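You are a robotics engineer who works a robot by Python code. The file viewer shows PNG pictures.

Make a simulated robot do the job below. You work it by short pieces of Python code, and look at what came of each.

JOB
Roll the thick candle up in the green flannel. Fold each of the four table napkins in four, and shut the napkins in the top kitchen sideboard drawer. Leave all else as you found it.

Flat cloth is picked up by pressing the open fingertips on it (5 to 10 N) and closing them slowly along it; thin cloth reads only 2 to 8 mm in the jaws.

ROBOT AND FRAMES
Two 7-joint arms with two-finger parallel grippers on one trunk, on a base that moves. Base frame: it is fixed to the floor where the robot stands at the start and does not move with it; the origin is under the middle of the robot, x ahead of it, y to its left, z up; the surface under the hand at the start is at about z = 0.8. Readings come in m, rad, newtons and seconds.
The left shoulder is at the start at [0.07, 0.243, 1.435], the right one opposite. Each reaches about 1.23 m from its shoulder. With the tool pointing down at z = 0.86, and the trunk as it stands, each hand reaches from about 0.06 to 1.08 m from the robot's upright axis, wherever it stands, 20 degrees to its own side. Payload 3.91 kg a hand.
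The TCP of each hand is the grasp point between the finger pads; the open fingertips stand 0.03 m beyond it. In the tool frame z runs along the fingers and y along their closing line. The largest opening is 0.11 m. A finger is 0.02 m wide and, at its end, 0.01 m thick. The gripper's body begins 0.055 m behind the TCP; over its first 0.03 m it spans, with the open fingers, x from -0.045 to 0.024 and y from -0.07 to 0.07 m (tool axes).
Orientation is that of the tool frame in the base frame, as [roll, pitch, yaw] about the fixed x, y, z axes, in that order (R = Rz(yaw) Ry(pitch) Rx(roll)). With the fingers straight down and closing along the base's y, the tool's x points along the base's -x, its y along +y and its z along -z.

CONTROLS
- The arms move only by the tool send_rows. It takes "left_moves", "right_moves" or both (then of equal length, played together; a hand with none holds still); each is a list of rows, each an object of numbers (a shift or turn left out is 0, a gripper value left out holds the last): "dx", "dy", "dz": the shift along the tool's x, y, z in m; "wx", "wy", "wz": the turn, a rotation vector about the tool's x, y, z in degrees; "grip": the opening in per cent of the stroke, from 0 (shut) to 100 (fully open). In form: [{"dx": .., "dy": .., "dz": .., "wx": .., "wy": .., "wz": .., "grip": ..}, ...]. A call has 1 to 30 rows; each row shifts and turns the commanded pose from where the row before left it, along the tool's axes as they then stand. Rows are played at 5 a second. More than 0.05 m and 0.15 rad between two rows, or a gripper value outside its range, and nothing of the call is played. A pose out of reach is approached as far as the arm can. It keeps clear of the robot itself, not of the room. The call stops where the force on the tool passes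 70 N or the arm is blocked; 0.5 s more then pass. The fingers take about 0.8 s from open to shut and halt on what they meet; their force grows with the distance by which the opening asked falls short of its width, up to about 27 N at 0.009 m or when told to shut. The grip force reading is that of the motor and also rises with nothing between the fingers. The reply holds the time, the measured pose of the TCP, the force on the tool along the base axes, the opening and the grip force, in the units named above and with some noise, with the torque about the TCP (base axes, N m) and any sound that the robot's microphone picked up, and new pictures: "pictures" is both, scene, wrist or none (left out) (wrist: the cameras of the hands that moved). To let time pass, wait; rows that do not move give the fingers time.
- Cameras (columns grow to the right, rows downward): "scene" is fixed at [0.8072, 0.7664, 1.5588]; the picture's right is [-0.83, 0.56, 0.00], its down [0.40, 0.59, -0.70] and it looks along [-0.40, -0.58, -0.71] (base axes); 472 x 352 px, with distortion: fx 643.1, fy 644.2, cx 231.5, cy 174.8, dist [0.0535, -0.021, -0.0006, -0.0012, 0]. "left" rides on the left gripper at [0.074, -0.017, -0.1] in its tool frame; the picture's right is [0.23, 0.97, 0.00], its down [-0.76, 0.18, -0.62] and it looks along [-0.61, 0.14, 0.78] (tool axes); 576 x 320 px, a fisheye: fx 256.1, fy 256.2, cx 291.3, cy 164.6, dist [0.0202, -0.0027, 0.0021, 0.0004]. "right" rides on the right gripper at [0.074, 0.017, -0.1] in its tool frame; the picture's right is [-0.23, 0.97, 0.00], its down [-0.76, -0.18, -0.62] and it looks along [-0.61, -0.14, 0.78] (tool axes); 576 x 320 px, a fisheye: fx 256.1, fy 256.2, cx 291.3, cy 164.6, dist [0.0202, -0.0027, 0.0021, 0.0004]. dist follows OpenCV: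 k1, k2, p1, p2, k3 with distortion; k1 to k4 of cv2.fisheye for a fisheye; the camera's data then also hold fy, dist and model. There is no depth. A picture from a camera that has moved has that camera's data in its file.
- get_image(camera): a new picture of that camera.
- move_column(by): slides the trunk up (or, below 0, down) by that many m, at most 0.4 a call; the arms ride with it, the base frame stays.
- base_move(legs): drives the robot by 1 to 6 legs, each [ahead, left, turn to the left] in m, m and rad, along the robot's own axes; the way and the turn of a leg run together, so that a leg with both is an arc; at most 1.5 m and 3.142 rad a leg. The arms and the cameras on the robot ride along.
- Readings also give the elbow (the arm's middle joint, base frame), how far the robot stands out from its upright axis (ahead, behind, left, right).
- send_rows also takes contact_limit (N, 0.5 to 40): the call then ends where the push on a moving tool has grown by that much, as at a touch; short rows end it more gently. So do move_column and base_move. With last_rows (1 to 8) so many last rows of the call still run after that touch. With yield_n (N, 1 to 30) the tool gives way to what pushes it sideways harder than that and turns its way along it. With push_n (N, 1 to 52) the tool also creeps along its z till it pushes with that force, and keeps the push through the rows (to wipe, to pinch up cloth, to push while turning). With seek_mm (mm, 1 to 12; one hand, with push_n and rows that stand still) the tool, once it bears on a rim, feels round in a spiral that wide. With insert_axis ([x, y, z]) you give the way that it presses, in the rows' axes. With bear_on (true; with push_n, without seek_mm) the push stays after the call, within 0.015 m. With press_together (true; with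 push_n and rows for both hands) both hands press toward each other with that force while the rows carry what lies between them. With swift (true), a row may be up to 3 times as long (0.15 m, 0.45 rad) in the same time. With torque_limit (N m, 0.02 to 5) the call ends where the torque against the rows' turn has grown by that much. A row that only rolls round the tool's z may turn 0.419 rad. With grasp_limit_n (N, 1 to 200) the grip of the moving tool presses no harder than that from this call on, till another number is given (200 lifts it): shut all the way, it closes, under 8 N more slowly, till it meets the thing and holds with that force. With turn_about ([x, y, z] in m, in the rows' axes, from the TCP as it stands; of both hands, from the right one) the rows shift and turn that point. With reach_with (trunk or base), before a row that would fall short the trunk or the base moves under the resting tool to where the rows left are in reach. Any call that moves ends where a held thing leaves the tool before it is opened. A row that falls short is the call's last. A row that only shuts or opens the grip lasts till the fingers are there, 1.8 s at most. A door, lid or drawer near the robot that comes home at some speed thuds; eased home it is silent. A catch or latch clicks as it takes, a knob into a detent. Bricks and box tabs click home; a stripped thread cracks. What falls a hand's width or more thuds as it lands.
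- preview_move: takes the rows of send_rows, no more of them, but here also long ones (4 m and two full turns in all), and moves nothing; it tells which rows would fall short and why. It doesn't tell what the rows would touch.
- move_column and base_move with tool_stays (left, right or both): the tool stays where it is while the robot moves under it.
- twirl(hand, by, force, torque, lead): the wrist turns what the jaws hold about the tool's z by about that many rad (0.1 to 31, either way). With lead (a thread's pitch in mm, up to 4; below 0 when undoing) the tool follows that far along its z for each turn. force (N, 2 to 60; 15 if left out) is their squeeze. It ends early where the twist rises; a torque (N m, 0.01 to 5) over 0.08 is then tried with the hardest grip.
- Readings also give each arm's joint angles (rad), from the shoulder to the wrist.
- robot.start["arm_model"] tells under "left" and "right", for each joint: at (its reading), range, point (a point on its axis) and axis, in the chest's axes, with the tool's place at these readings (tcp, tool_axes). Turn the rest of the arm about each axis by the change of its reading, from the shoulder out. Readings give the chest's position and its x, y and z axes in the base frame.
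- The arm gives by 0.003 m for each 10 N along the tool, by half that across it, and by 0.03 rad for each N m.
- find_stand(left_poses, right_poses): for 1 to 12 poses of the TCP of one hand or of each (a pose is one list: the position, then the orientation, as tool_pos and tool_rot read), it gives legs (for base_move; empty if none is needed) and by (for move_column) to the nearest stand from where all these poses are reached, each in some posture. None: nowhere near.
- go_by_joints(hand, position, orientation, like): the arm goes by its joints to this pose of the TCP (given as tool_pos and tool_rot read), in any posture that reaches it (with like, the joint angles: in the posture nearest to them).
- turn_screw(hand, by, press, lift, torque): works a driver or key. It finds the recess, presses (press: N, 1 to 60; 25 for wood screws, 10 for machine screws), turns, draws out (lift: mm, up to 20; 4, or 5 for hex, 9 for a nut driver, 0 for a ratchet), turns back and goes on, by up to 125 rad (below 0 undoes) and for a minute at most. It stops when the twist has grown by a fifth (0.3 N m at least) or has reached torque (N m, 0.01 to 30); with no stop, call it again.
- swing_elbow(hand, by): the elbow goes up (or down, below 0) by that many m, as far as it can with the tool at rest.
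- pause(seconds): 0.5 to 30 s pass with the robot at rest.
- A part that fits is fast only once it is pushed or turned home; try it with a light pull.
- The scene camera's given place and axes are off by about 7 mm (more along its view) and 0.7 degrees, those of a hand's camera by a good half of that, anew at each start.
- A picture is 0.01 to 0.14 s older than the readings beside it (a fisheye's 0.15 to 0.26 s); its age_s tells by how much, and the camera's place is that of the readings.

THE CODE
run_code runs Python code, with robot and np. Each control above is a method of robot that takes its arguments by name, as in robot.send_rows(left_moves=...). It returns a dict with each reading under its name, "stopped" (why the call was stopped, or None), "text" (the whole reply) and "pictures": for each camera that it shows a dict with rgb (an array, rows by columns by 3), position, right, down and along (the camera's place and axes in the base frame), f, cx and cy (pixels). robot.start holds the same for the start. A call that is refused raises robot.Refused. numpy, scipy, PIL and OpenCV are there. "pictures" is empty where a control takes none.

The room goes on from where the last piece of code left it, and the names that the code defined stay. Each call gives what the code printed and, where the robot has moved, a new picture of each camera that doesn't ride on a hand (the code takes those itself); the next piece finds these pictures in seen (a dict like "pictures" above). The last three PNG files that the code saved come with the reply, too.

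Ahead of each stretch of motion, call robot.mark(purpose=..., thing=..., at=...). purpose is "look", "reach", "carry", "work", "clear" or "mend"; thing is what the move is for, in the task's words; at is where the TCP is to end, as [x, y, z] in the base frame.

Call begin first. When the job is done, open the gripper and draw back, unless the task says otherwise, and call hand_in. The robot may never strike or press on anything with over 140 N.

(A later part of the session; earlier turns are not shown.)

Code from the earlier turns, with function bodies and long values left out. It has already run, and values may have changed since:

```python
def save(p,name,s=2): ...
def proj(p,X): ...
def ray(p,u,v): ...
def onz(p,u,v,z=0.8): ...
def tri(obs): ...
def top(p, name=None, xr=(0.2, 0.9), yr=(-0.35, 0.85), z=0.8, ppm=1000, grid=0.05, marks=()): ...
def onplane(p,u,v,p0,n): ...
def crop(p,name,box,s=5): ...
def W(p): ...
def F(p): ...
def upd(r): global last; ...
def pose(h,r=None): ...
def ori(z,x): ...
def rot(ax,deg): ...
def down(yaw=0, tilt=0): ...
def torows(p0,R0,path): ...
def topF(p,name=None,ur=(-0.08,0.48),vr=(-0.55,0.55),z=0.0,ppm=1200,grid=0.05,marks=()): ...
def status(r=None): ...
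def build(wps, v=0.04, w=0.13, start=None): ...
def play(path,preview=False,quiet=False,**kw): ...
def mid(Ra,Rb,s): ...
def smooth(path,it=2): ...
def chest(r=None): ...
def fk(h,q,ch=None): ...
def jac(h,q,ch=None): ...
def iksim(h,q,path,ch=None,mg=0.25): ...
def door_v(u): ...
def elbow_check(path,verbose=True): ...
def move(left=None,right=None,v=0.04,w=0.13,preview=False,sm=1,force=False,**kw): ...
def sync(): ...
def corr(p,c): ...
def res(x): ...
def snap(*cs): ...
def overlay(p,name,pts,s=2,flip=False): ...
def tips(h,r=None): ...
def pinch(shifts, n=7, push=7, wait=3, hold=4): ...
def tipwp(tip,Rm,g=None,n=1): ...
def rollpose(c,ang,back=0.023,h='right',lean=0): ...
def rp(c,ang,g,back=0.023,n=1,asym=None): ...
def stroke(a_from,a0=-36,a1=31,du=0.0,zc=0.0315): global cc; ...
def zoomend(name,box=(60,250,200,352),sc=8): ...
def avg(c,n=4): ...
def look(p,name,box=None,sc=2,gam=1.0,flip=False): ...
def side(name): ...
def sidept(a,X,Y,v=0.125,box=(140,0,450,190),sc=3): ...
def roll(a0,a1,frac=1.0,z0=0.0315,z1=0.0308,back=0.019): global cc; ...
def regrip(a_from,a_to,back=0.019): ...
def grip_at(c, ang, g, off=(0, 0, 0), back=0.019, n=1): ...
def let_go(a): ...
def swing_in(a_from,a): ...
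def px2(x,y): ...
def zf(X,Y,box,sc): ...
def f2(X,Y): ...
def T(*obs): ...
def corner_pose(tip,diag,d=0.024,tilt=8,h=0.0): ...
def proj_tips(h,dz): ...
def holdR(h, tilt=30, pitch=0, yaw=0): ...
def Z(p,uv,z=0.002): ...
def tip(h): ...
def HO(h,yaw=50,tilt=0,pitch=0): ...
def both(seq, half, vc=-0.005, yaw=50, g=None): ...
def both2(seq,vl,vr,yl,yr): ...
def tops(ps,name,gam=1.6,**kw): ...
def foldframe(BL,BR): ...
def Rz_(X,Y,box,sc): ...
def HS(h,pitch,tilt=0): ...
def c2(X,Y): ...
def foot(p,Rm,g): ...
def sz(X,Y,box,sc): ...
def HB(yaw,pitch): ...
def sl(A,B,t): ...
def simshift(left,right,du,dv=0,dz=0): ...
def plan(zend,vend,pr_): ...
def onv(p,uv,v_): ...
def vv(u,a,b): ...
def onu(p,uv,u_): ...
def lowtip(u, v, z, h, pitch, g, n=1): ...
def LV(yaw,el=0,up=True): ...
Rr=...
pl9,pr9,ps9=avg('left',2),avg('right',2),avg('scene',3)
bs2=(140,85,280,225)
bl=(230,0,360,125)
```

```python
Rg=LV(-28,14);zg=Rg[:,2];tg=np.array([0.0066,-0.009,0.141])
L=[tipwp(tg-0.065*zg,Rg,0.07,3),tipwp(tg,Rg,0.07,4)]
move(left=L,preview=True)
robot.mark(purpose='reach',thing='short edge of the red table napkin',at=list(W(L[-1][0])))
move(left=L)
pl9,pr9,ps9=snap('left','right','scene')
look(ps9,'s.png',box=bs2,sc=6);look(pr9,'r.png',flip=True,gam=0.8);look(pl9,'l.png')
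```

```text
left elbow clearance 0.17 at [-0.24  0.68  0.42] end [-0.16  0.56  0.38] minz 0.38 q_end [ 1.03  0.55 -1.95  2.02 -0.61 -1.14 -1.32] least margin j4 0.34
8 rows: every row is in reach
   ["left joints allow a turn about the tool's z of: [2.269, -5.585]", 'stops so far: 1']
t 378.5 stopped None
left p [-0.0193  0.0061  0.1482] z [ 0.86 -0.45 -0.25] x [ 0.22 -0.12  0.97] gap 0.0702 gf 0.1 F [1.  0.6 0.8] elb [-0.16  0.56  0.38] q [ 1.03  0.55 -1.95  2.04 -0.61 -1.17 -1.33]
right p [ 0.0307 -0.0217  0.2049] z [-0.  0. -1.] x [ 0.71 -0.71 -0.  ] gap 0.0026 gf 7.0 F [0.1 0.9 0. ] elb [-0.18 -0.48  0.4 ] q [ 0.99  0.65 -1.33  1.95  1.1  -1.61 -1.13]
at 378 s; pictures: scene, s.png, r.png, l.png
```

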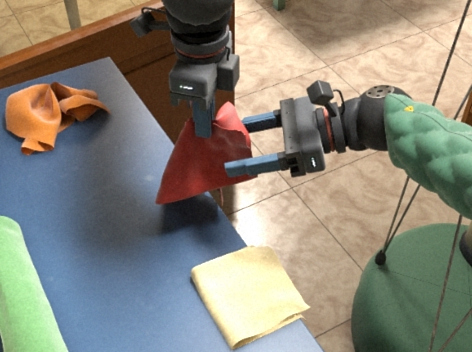

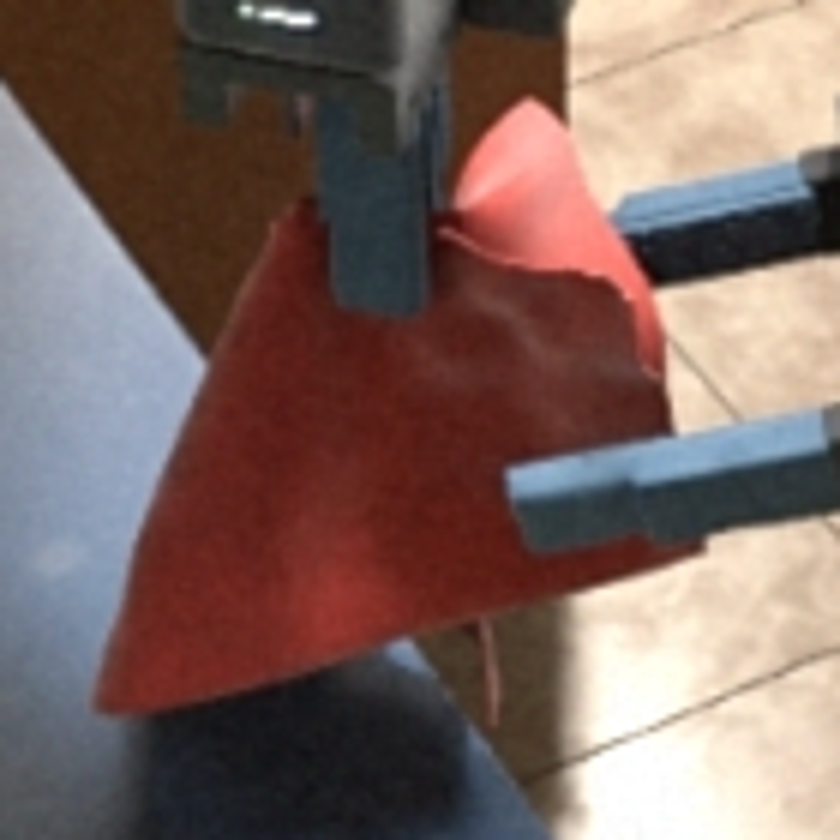

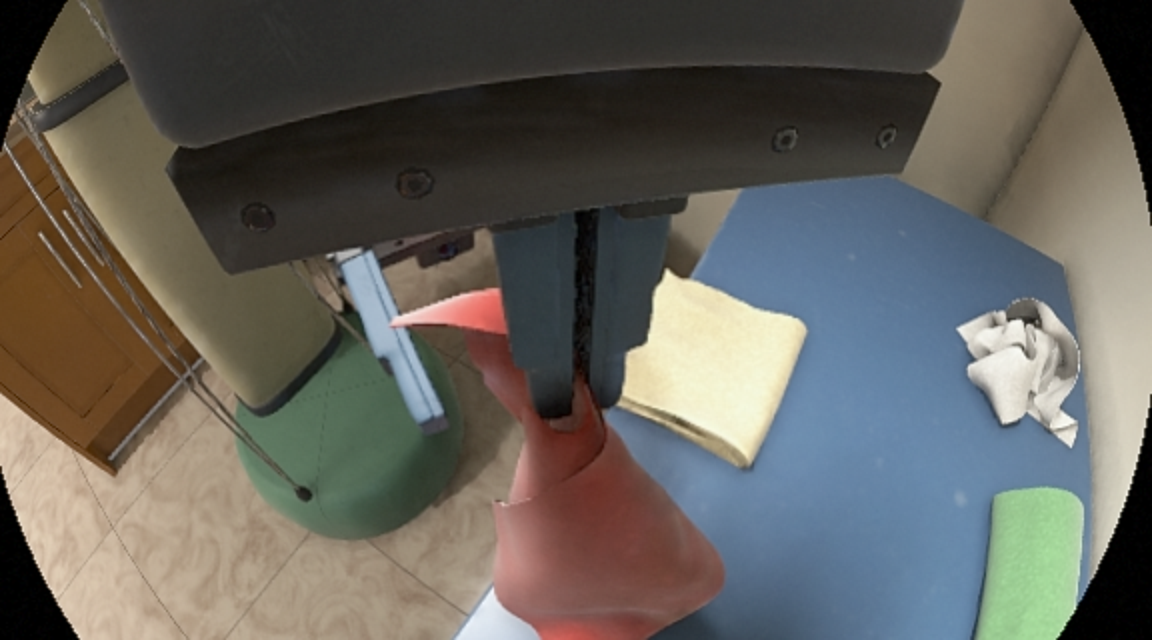

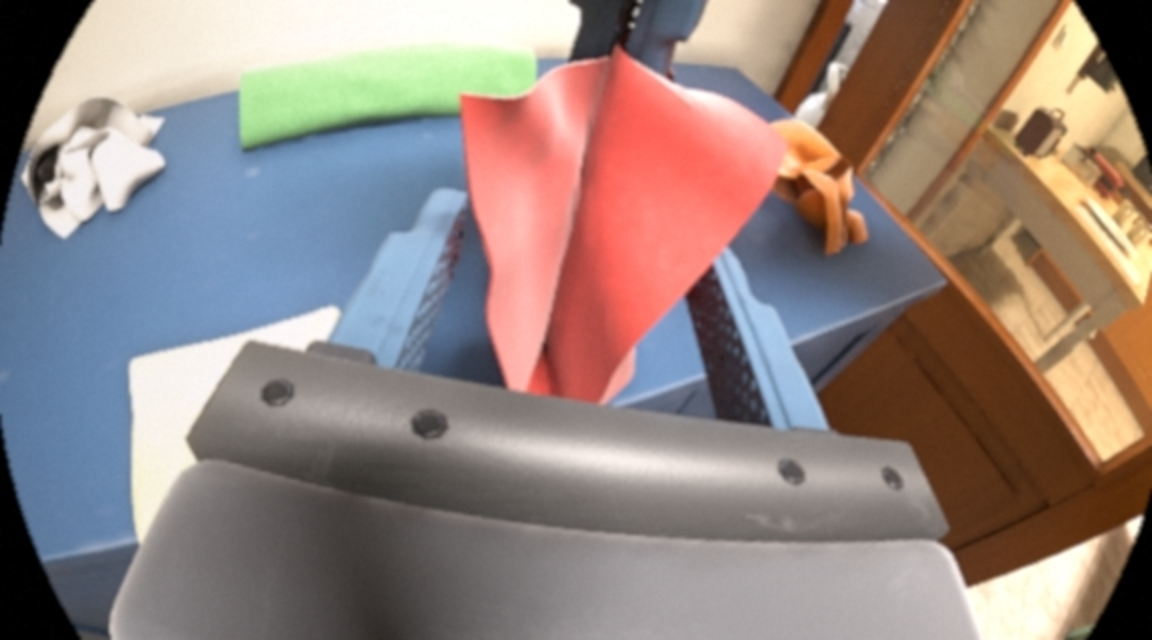

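```python
move(left=[tipwp(tg+0.002*zg,Rg,0.03,2),tipwp(tg+0.003*zg,Rg,0.0,2),tipwp(tg+0.003*zg,Rg,0.0,3)],sm=0)
pl9,pr9,ps9=snap('left','right','scene')
look(ps9,'s.png',box=bs2,sc=6,gam=0.7);look(pl9,'l.png')
```

```text
["left joints allow a turn about the tool's z of: [2.269, -5.585]", 'stops so far: 1']
t 380.9 stopped None
left p [-0.0166  0.0038  0.1473] z [ 0.85 -0.46 -0.24] x [ 0.21 -0.12  0.97] gap 0.0022 gf 26.8 F [1.1 0.6 0.8] elb [-0.16  0.56  0.38] q [ 1.03  0.55 -1.95  2.03 -0.62 -1.15 -1.33]
right p [ 0.0307 -0.0217  0.2049] z [-0.  0. -1.] x [ 0.71 -0.71 -0.  ] gap 0.0026 gf 7.1 F [ 0.1  0.8 -0.2] elb [-0.18 -0.48  0.4 ] q [ 0.99  0.65 -1.33  1.95  1.1  -1.61 -1.13]
at 381 s; pictures: scene, s.png, l.png
```

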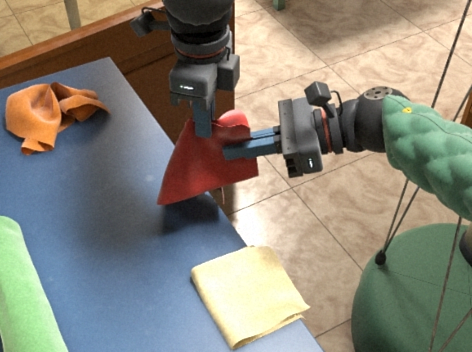

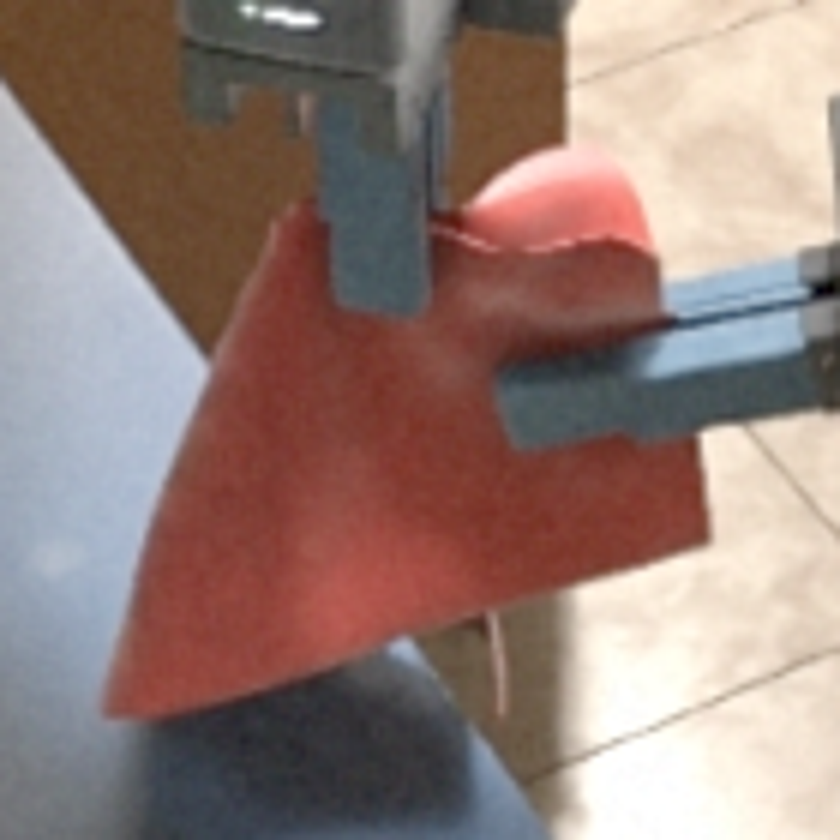

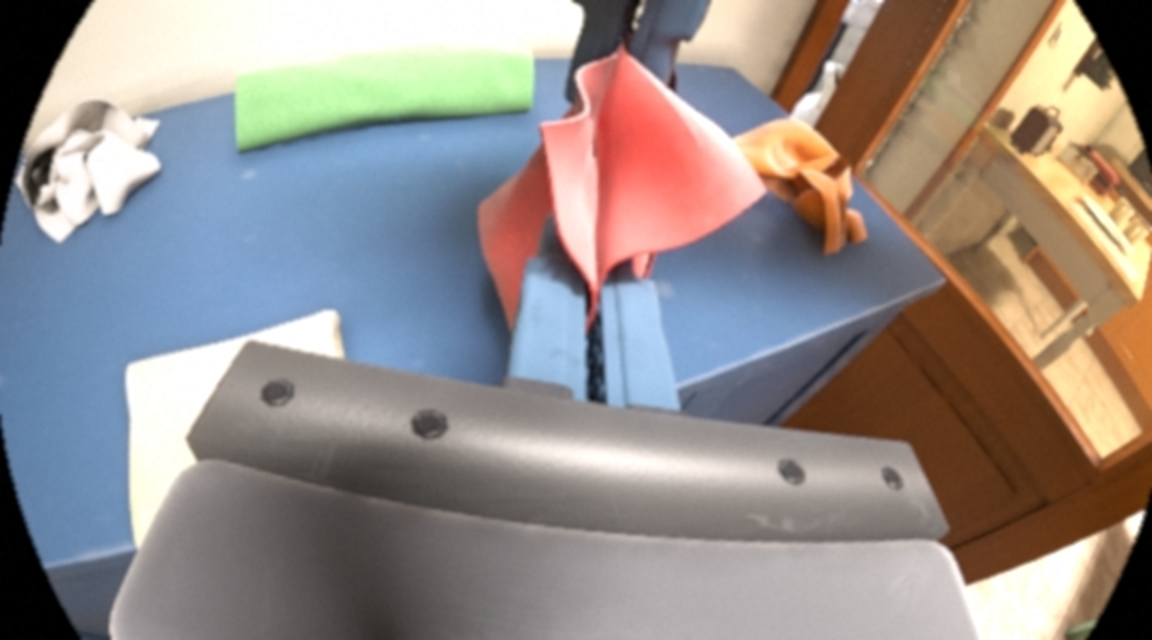

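```python
robot.mark(purpose='clear',thing='red table napkin',at=list(W([0.04,-0.04,0.25])))
pR,RR=pose('right')
move(right=[(pR,RR,0.035,2),(pR+[0.008,-0.008,0.04],RR,0.04,2)],sm=0,quiet=True)
R0=pose('left')[1];R1=HS('left',0)
L=[tipwp([-0.05,0.03,0.175],sl(R0,R1,0.3),None,4),tipwp([-0.085,0.12,0.19],sl(R0,R1,0.65),None,4),tipwp([-0.08,0.23,0.175],sl(R0,R1,0.95),None,4),tipwp([-0.05,0.29,0.14],HS('left',-3),None,4)]
Rr=[(np.array([0.055,-0.06,0.24]),down(120,10),0.045,4),(np.array([0.04,-0.05,0.15]),down(80,35),0.05,12)]
move(left=L,right=Rr,preview=True)
```

```text
["right joints allow a turn about the tool's z of: [4.363, -1.92]", 'stops so far: 1']
   left elbow clearance 0.13 at [-0.3   0.72  0.41] end [-0.3   0.72  0.41] minz 0.31 q_end [ 0.84  0.95 -1.27  2.09  1.11 -1.52 -0.48] least margin j4 0.21
   right elbow clearance 0.23 at [-0.27 -0.54  0.33] end [-0.3  -0.54  0.31] minz 0.31 q_end [ 0.64  0.77 -1.02  1.9   1.22 -1.06 -0.54] least margin j6 0.36
28 rows: every row is in reach
at 383 s; pictures: scene
```

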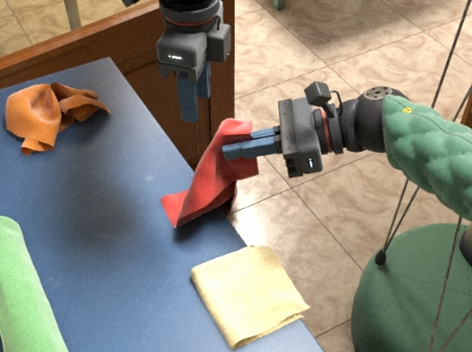

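```python
L=[tipwp([-0.055,-0.005,0.195],sl(R0,R1,0.3),None,4),tipwp([-0.10,0.07,0.215],sl(R0,R1,0.65),None,4),tipwp([-0.095,0.21,0.195],sl(R0,R1,0.95),None,4),tipwp([-0.05,0.29,0.14],HS('left',-3),None,4)]
Rr=[(np.array([0.065,-0.07,0.24]),down(125,5),0.045,6),(np.array([0.04,-0.06,0.15]),down(80,35),0.05,14)]
move(left=L,right=Rr,preview=True)
robot.mark(purpose='carry',thing='red table napkin',at=list(W(L[-1][0])))
move(left=L,right=Rr)
upd(robot.pause(seconds=0.5))
pl9,pr9,ps9=avg('left',2),avg('right',2),avg('scene',2)
look(pr9,'r.png',flip=True,gam=0.8);look(pl9,'l.png',flip=True)
```

```text
left elbow clearance 0.30 at [-0.16  0.55  0.37] end [-0.45  0.13  0.13] minz 0.09 q_end [ 0.14 -0.34  0.22  2.09 -0.44 -2.16 -1.99] least margin j6 -0.16
   right elbow clearance 0.22 at [-0.29 -0.54  0.33] end [-0.3  -0.55  0.32] minz 0.32 q_end [ 0.64  0.79 -1.02  1.9   1.24 -1.05 -0.55] least margin j6 0.36
30 rows: every row is in reach
   ["left joints allow a turn about the tool's z of: [2.618, -3.84]", "right joints allow a turn about the tool's z of: [4.189, -2.443]", 'stops so far: 1']
t 390.0 stopped None
left p [-0.0488  0.289   0.1699] z [-0.05  0.   -1.  ] x [-0.  1.  0.] gap 0.0022 gf 26.5 F [-0.   0.5  0. ] elb [-0.33  0.7   0.34] q [ 0.61  0.88 -0.99  2.1   1.01 -1.68 -0.54]
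right p [ 0.0395 -0.0588  0.1499] z [ 0.1   0.57 -0.82] x [-0.14 -0.8  -0.58] gap 0.0497 gf 0.1 F [-1.2  0.5 -0.1] elb [-0.31 -0.55  0.33] q [ 0.63  0.8  -1.02  1.92  1.24 -1.04 -0.55]
at 391 s; pictures: scene, r.png, l.png
```

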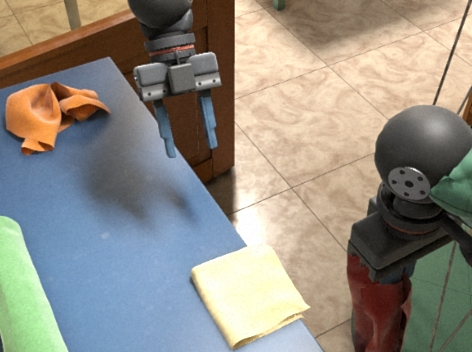

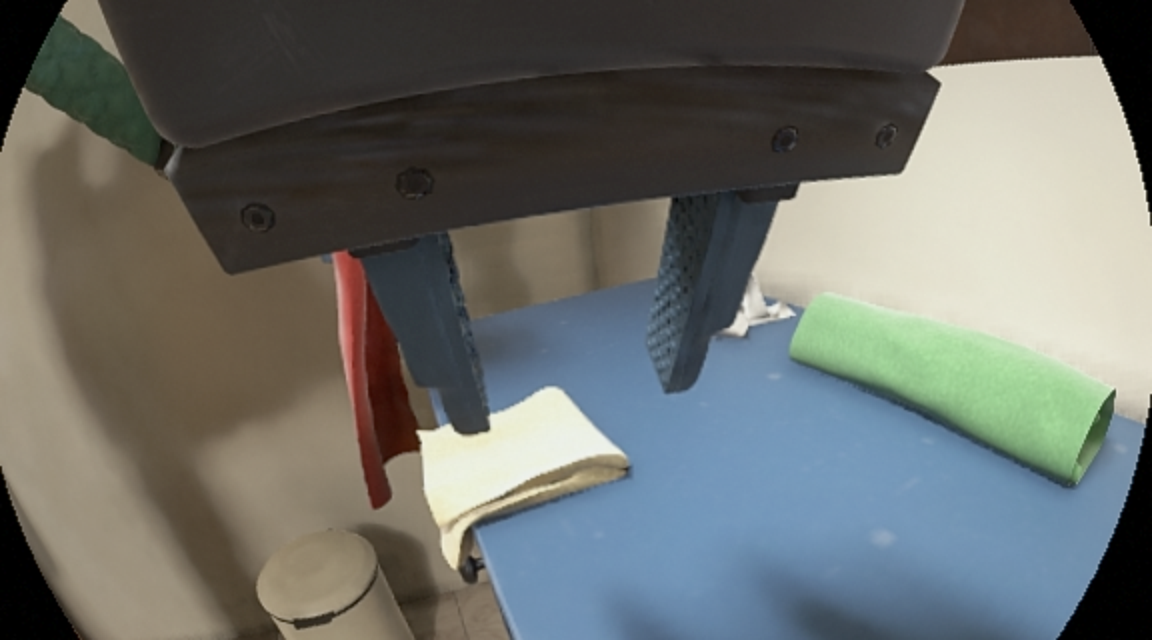

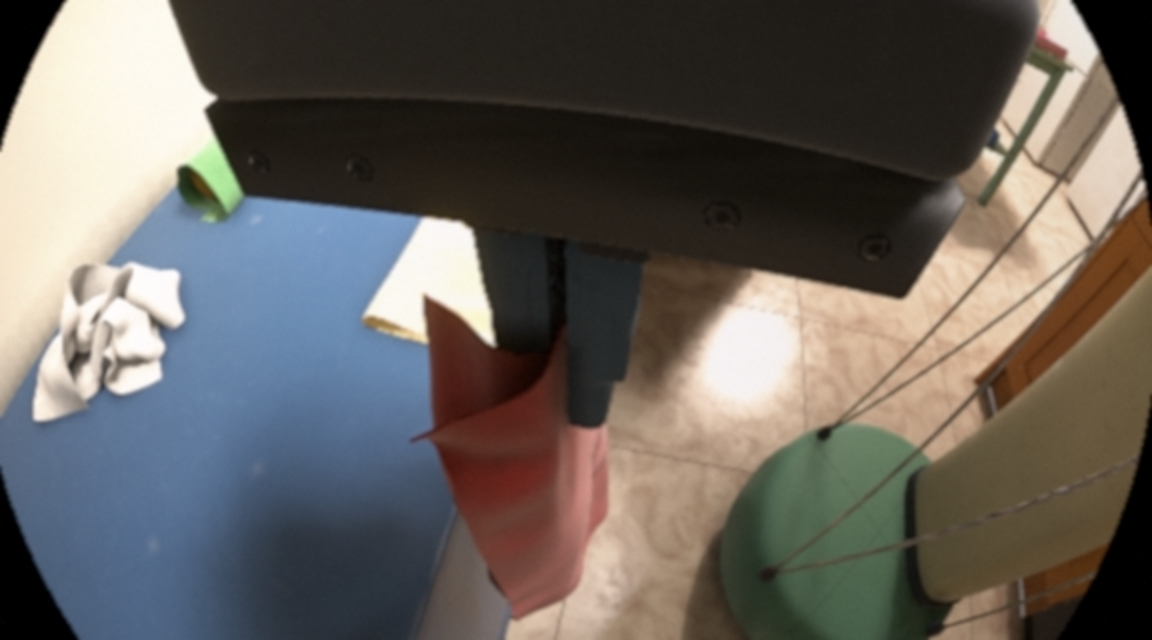

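```python
pl9,pr9,ps9=avg('left',4),avg('right',4),avg('scene',4)
bl=(576-340,0,576-180,320-120);look(pl9,'l.png',box=bl,sc=5,flip=True,gam=0.7)
br=(576-250,320-280,576-140,320-110);look(pr9,'r.png',box=br,sc=6,flip=True,gam=0.7)
look(ps9,'s.png',box=(300,220,440,352),sc=6,gam=0.5)
```

```text
at 391 s; pictures: l.png, r.png, s.png
```

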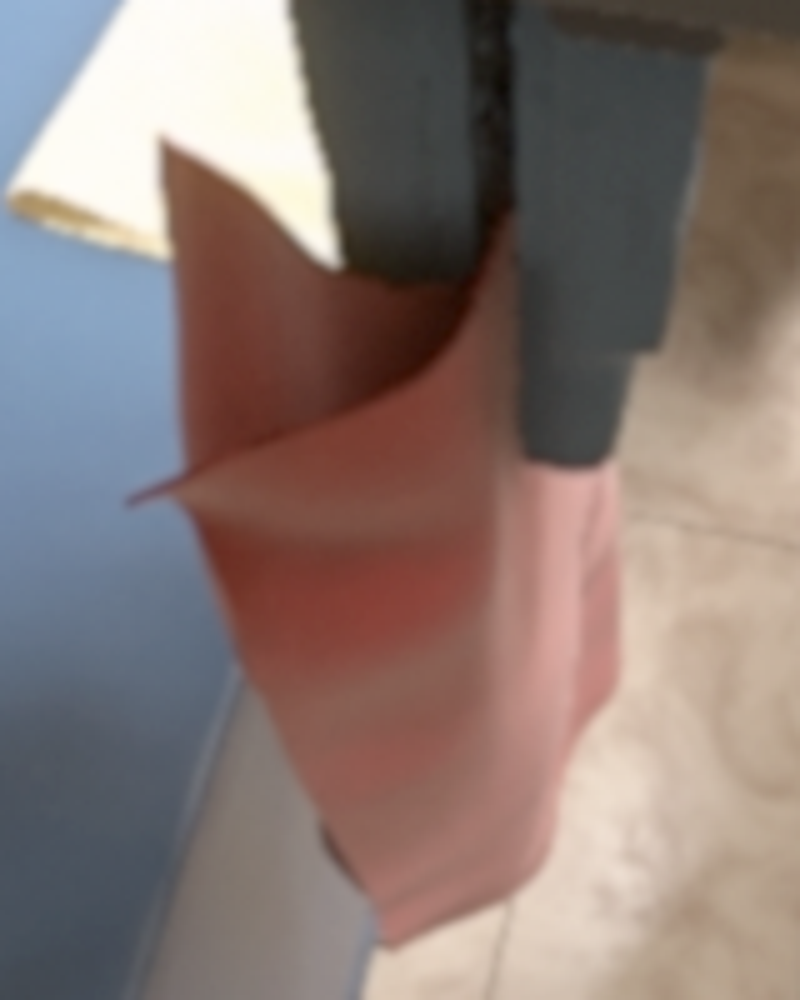

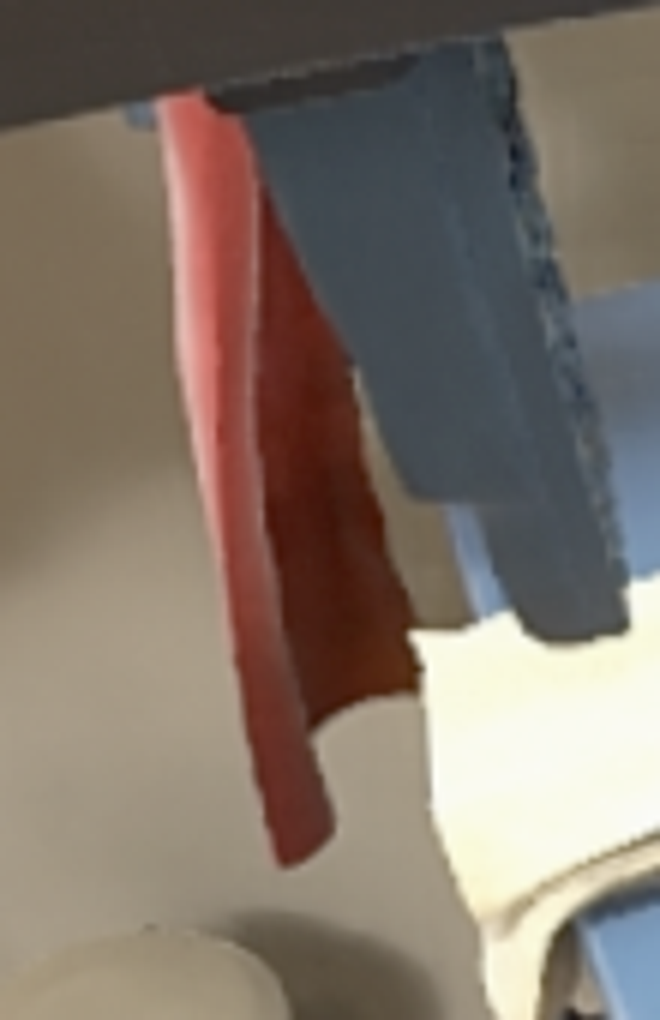

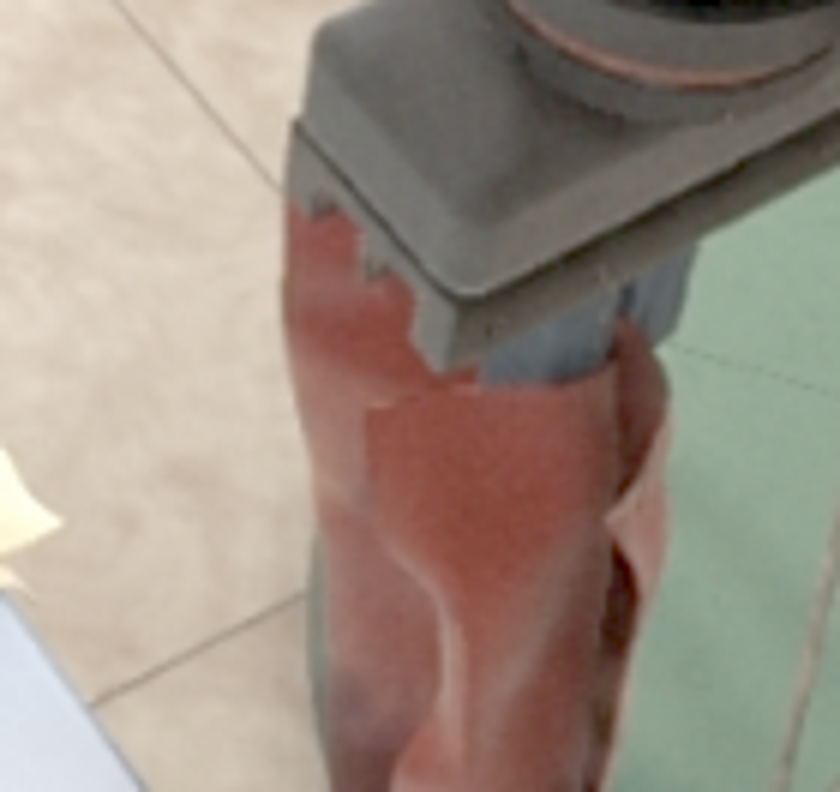

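```python
def HY(h,yaw,pitch): return rot([0,0,1],yaw)@HS(h,pitch)
seq=[(-0.035,0.32,0.09,25,-5,3),(-0.012,0.318,0.055,22,-15,2),(0.04,0.305,0.04,14,-25,3),(0.11,0.293,0.04,5,-27,4),(0.165,0.29,0.04,0,-25,3)]
L=[tipwp([u,v_,z],HY('left',y,p_),None,n) for u,v_,z,y,p_,n in seq]
move(left=L,preview=True)
```

```text
left elbow clearance 0.15 at [-0.35  0.7   0.34] end [-0.17  0.53  0.35] minz 0.30 q_end [ 0.91  0.51 -1.17  1.16  1.28 -1.75 -0.98] least margin j6 0.25
16 rows: every row is in reach
at 391 s; pictures: scene
```

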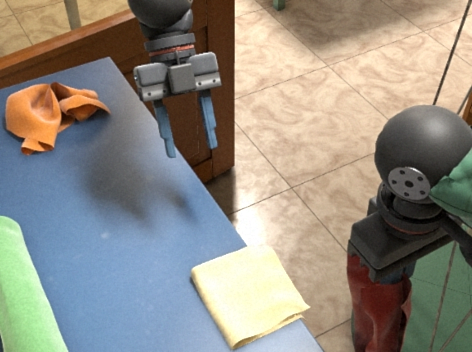

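```python
robot.mark(purpose='work',thing='red table napkin, second fold',at=list(W(L[-1][0])))
move(left=L)
pl9,pr9,ps9=avg('left',3),avg('right',3),avg('scene',2)
look(pr9,'r.png',box=(576-380,320-280,576-180,320-110),sc=5,flip=True,gam=0.8);look(pl9,'l.png',flip=True)
```

```text
["left joints allow a turn about the tool's z of: [1.92, -4.014]", 'stops so far: 1']
t 395.3 stopped None
left p [0.1777 0.2897 0.0664] z [-0.42 -0.   -0.91] x [-0.  1. -0.] gap 0.0022 gf 27.1 F [-0.1  0.3  0. ] elb [-0.18  0.53  0.32] q [ 0.85  0.5  -1.05  1.21  1.19 -1.82 -0.98]
right p [ 0.0396 -0.0599  0.1497] z [ 0.1   0.57 -0.82] x [-0.14 -0.8  -0.58] gap 0.0497 gf 0.1 F [-1.1  0.4  0.1] elb [-0.31 -0.55  0.33] q [ 0.63  0.81 -1.02  1.92  1.24 -1.04 -0.55]
at 396 s; pictures: scene, r.png, l.png
```

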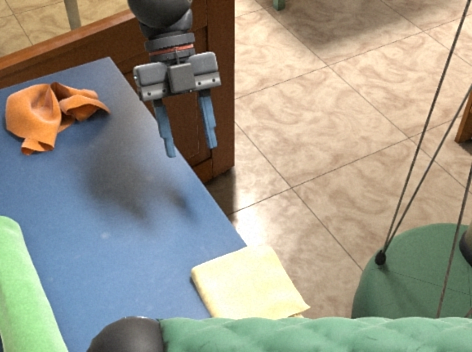

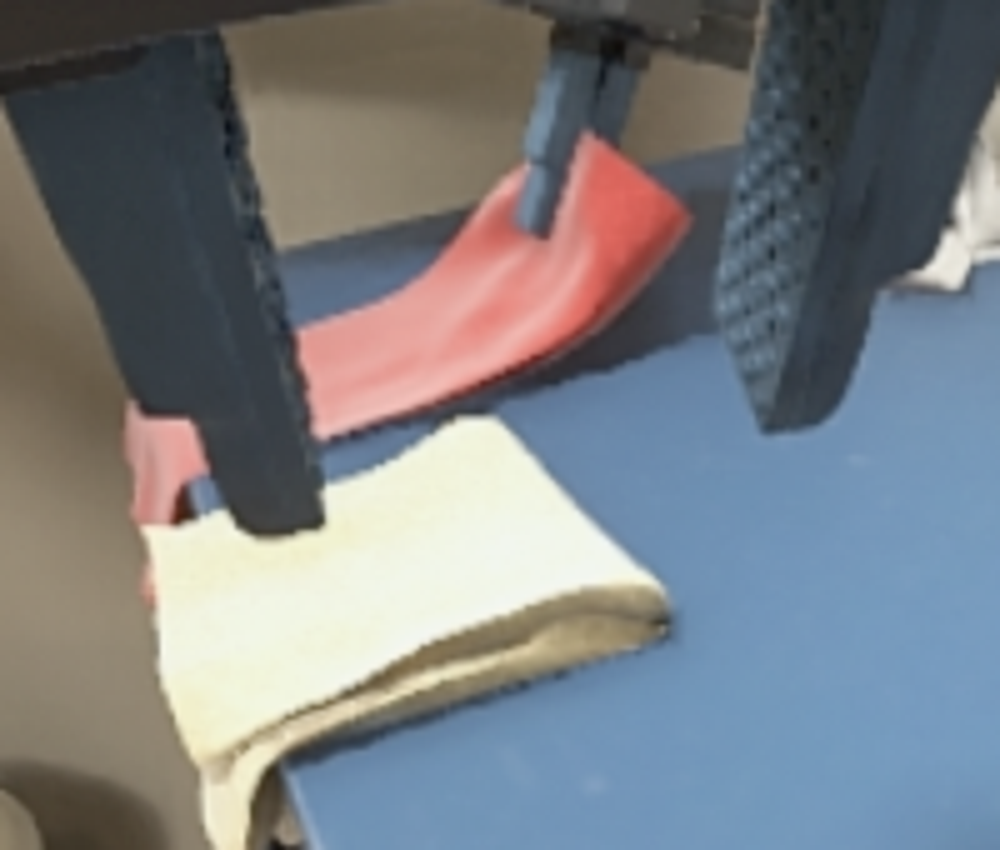

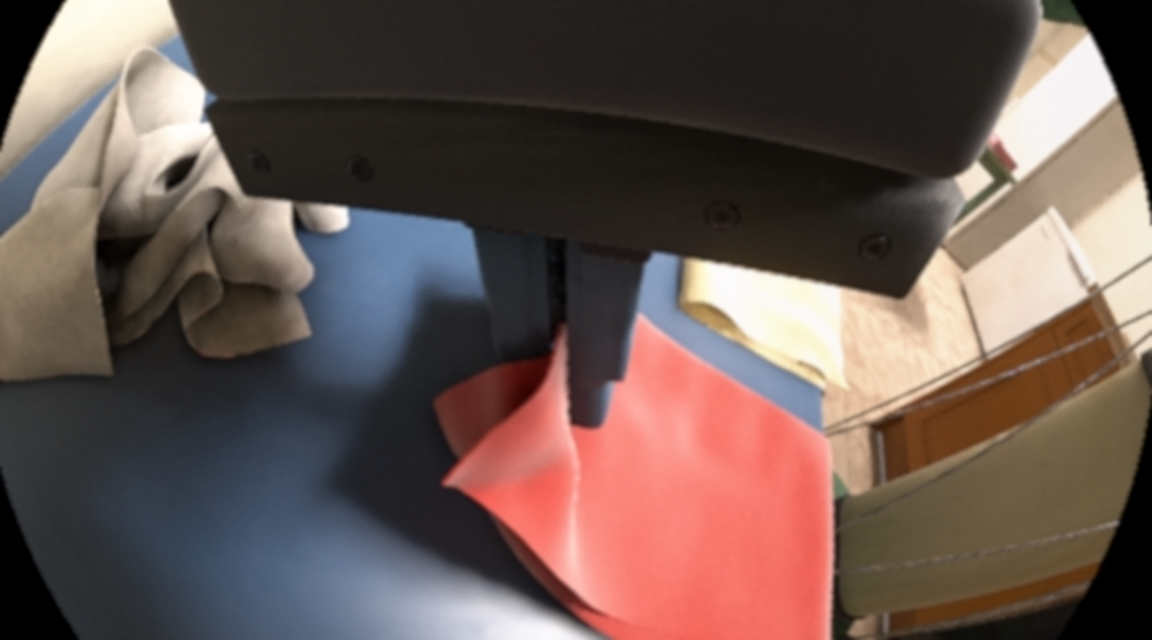

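```python
tops([pl9,pr9],'t.png',gam=1.0,ur=(-0.06,0.26),vr=(0.15,0.45),ppm=2000,grid=0.05,z=0.003)
b_=(576-380,320-280,576-180,320-110)
for q in [(150,605),(178,490),(690,215),(590,135)]: print(q,onv(pr9,zf(*q,b_,5),0.235).round(3))
```

```text
(150, 605) [-0.014  0.235 -0.042]
(178, 490) [ 0.007  0.235 -0.001]
(690, 215) [0.209 0.235 0.053]
(590, 135) [0.173 0.235 0.091]
at 396 s; pictures: t.png
```

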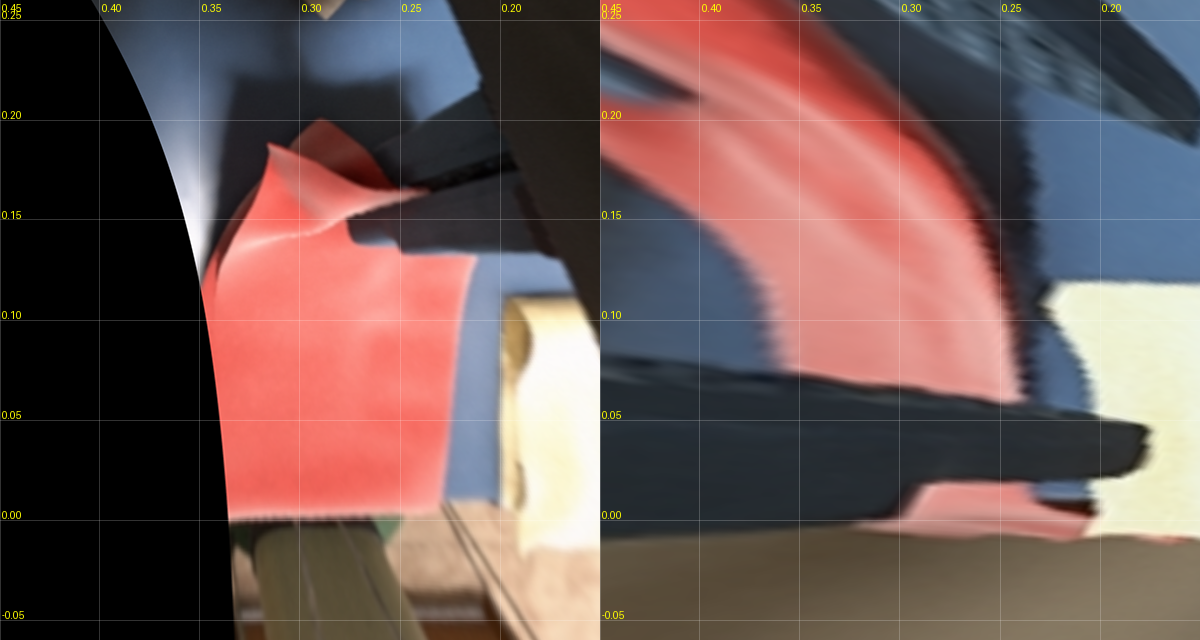

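```python
v_=0.292
seq=[(0.19,0.04,-20,2),(0.201,0.042,-16,2)]
move(left=[tipwp([u,v_,z],HS('left',p_),None,n) for u,z,p_,n in seq],quiet=True,sm=0)
seq=[(0.175,0.075,-10,3),(0.14,0.097,0,3),(0.115,0.09,10,2),(0.09,0.07,26,2),(0.065,0.047,45,2),(0.045,0.029,60,2),(0.034,0.021,67,2)]
move(left=[tipwp([u,v_+0.003*(0.175-u)/0.14,z],HS('left',p_),None,n) for u,z,p_,n in seq])
pl9,pr9,ps9=avg('left',3),avg('right',3),avg('scene',2)
look(pr9,'r.png',box=(576-380,320-280,576-180,320-110),sc=5,flip=True,gam=0.8);look(pl9,'l.png',flip=True)
```

```text
["left joints allow a turn about the tool's z of: [1.92, -4.363]", 'stops so far: 1']
   ["left joints allow a turn about the tool's z of: [3.84, -3.84]", 'stops so far: 1']
t 401.3 stopped None
left p [0.0051 0.2961 0.0331] z [ 0.92 -0.01 -0.39] x [ 0.  1. -0.] gap 0.0022 gf 27.4 F [1.4 0.8 0.6] elb [-0.47  0.68  0.25] q [ 0.19  0.82 -0.99  1.94 -0.65 -0.92 -0.01]
right p [ 0.0391 -0.059   0.15  ] z [ 0.1   0.57 -0.82] x [-0.14 -0.8  -0.58] gap 0.0497 gf 0.0 F [-1.2  0.8 -0.2] elb [-0.31 -0.55  0.33] q [ 0.64  0.8  -1.02  1.91  1.24 -1.04 -0.55]
at 402 s; pictures: scene, r.png, l.png
```

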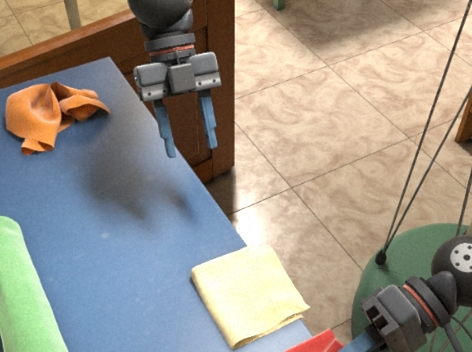

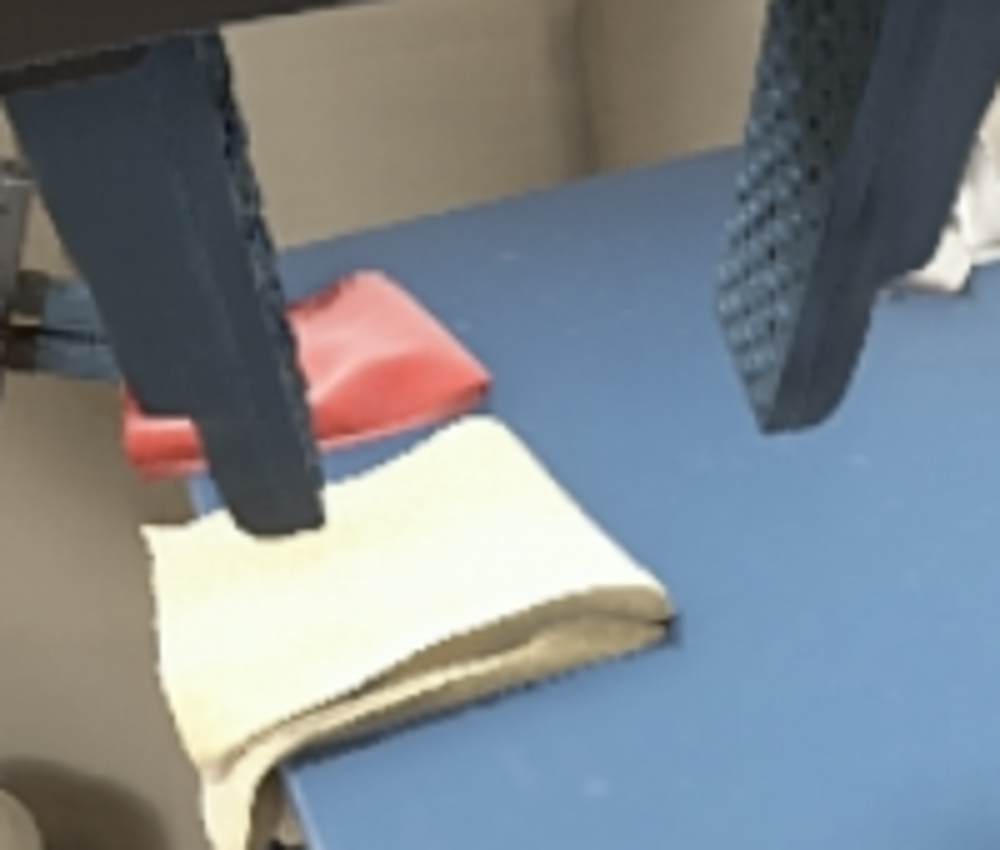

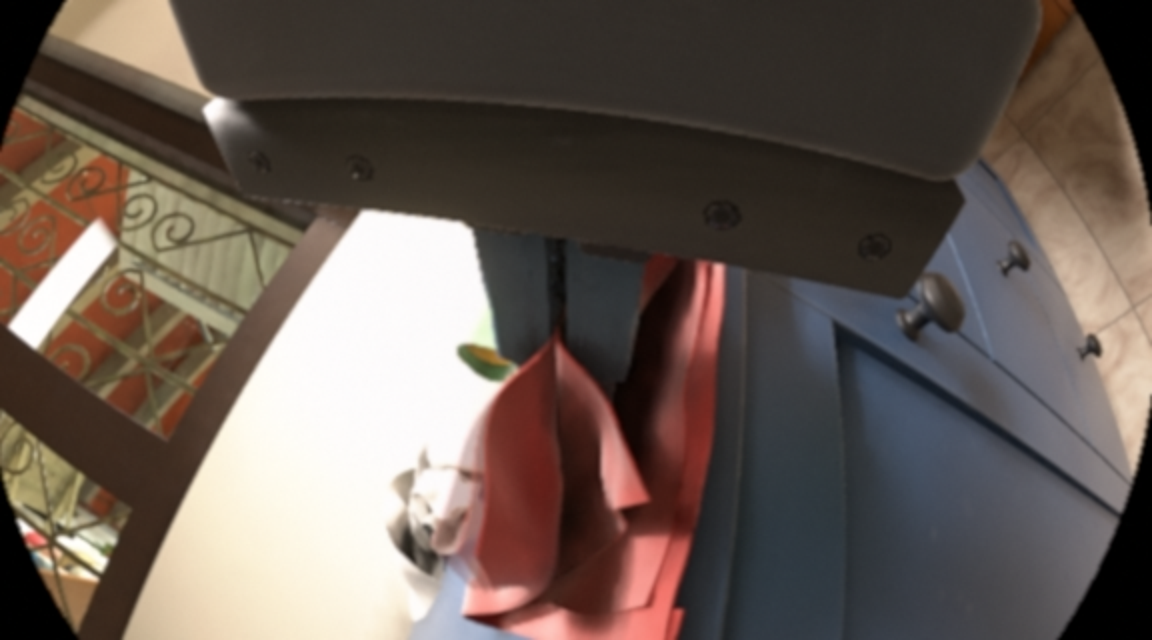

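```python
for q in [(133,465),(125,395),(492,385),(188,478)]: print(q,onv(pr9,zf(*q,b_,5),0.232).round(3))
look(pl9,'l.png',box=(576-400,0,576-200,320-120),sc=5,flip=True,gam=0.8)
look(ps9,'s.png',box=(250,290,400,352),sc=7)
```

```text
(133, 465) [-0.006  0.232  0.014]
(125, 395) [-0.003  0.232  0.039]
(492, 385) [0.123 0.232 0.01 ]
(188, 478) [0.011 0.232 0.004]
at 402 s; pictures: l.png, s.png
```

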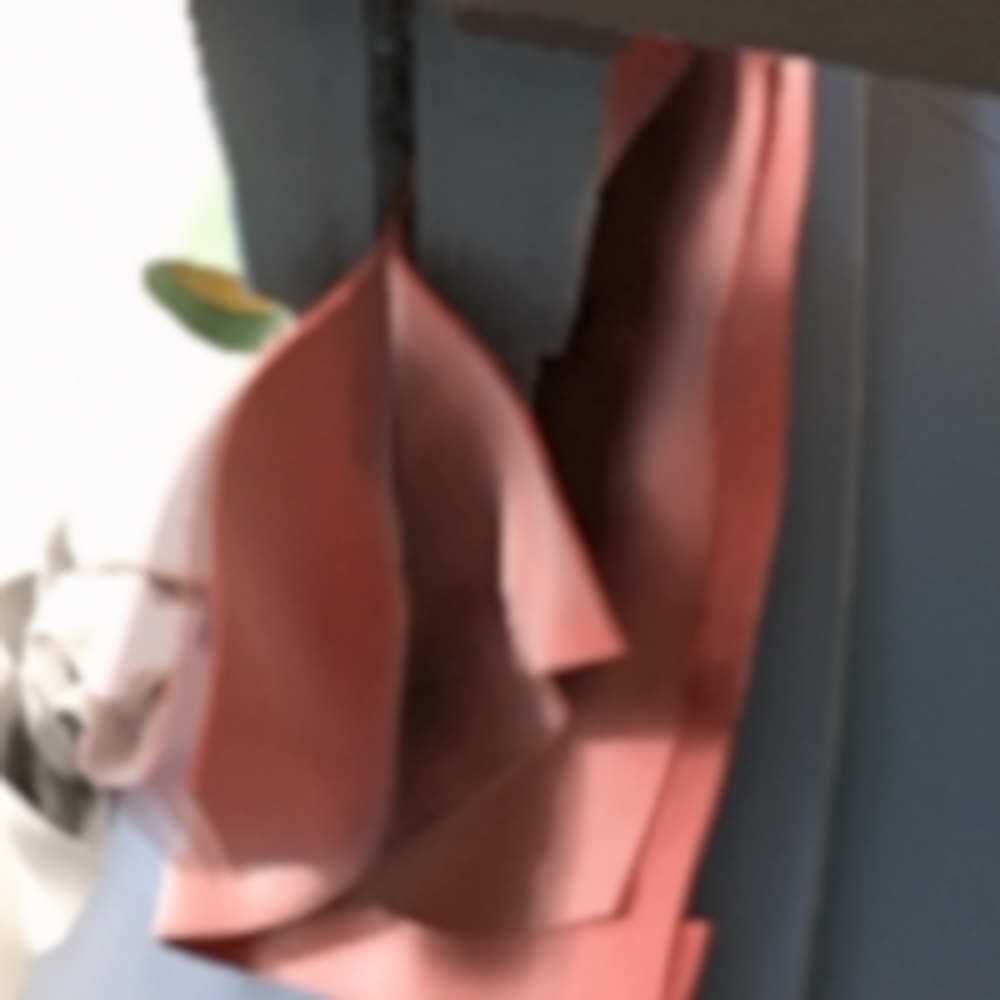

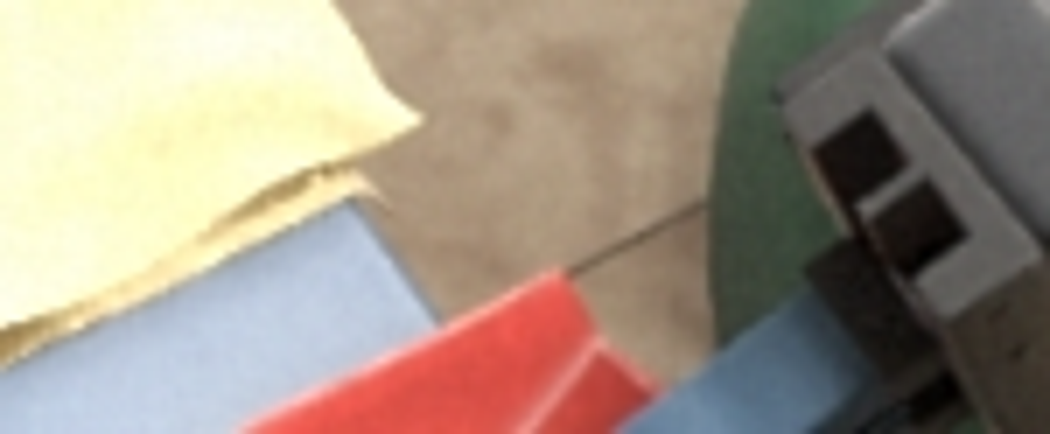

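```python
v_=0.294
robot.mark(purpose='clear',thing='red table napkin',at=list(W([-0.07,0.294,0.04])))
L=[tipwp([0.023,v_,0.019],HS('left',72),None,2),lowtip(0.022,v_,0.018,'left',74,0.024,4),lowtip(-0.005,v_,0.014,'left',78,0.026,3),lowtip(-0.04,v_,0.018,'left',72,0.032,2)]
move(left=L,sm=0)
pl9,pr9,ps9=avg('left',3),avg('right',3),avg('scene',2)
look(pr9,'r.png',box=b_,sc=5,flip=True,gam=0.8);look(pl9,'l.png',flip=True)
```

```text
["left joints allow a turn about the tool's z of: [3.84, -4.538]", 'stops so far: 1']
t 404.6 stopped None
left p [-0.0633  0.2942  0.0434] z [ 0.95  0.   -0.31] x [-0.  1.  0.] gap 0.0317 gf 0.2 F [1.3 0.3 1. ] elb [-0.52  0.69  0.26] q [ 0.06  0.85 -0.98  2.02 -0.85 -0.97  0.08]
right p [ 0.0391 -0.059   0.1499] z [ 0.1   0.57 -0.82] x [-0.14 -0.8  -0.58] gap 0.0497 gf 0.1 F [-1.2  0.6 -0.4] elb [-0.31 -0.55  0.33] q [ 0.64  0.8  -1.02  1.91  1.24 -1.04 -0.55]
at 405 s; pictures: scene, r.png, l.png
```

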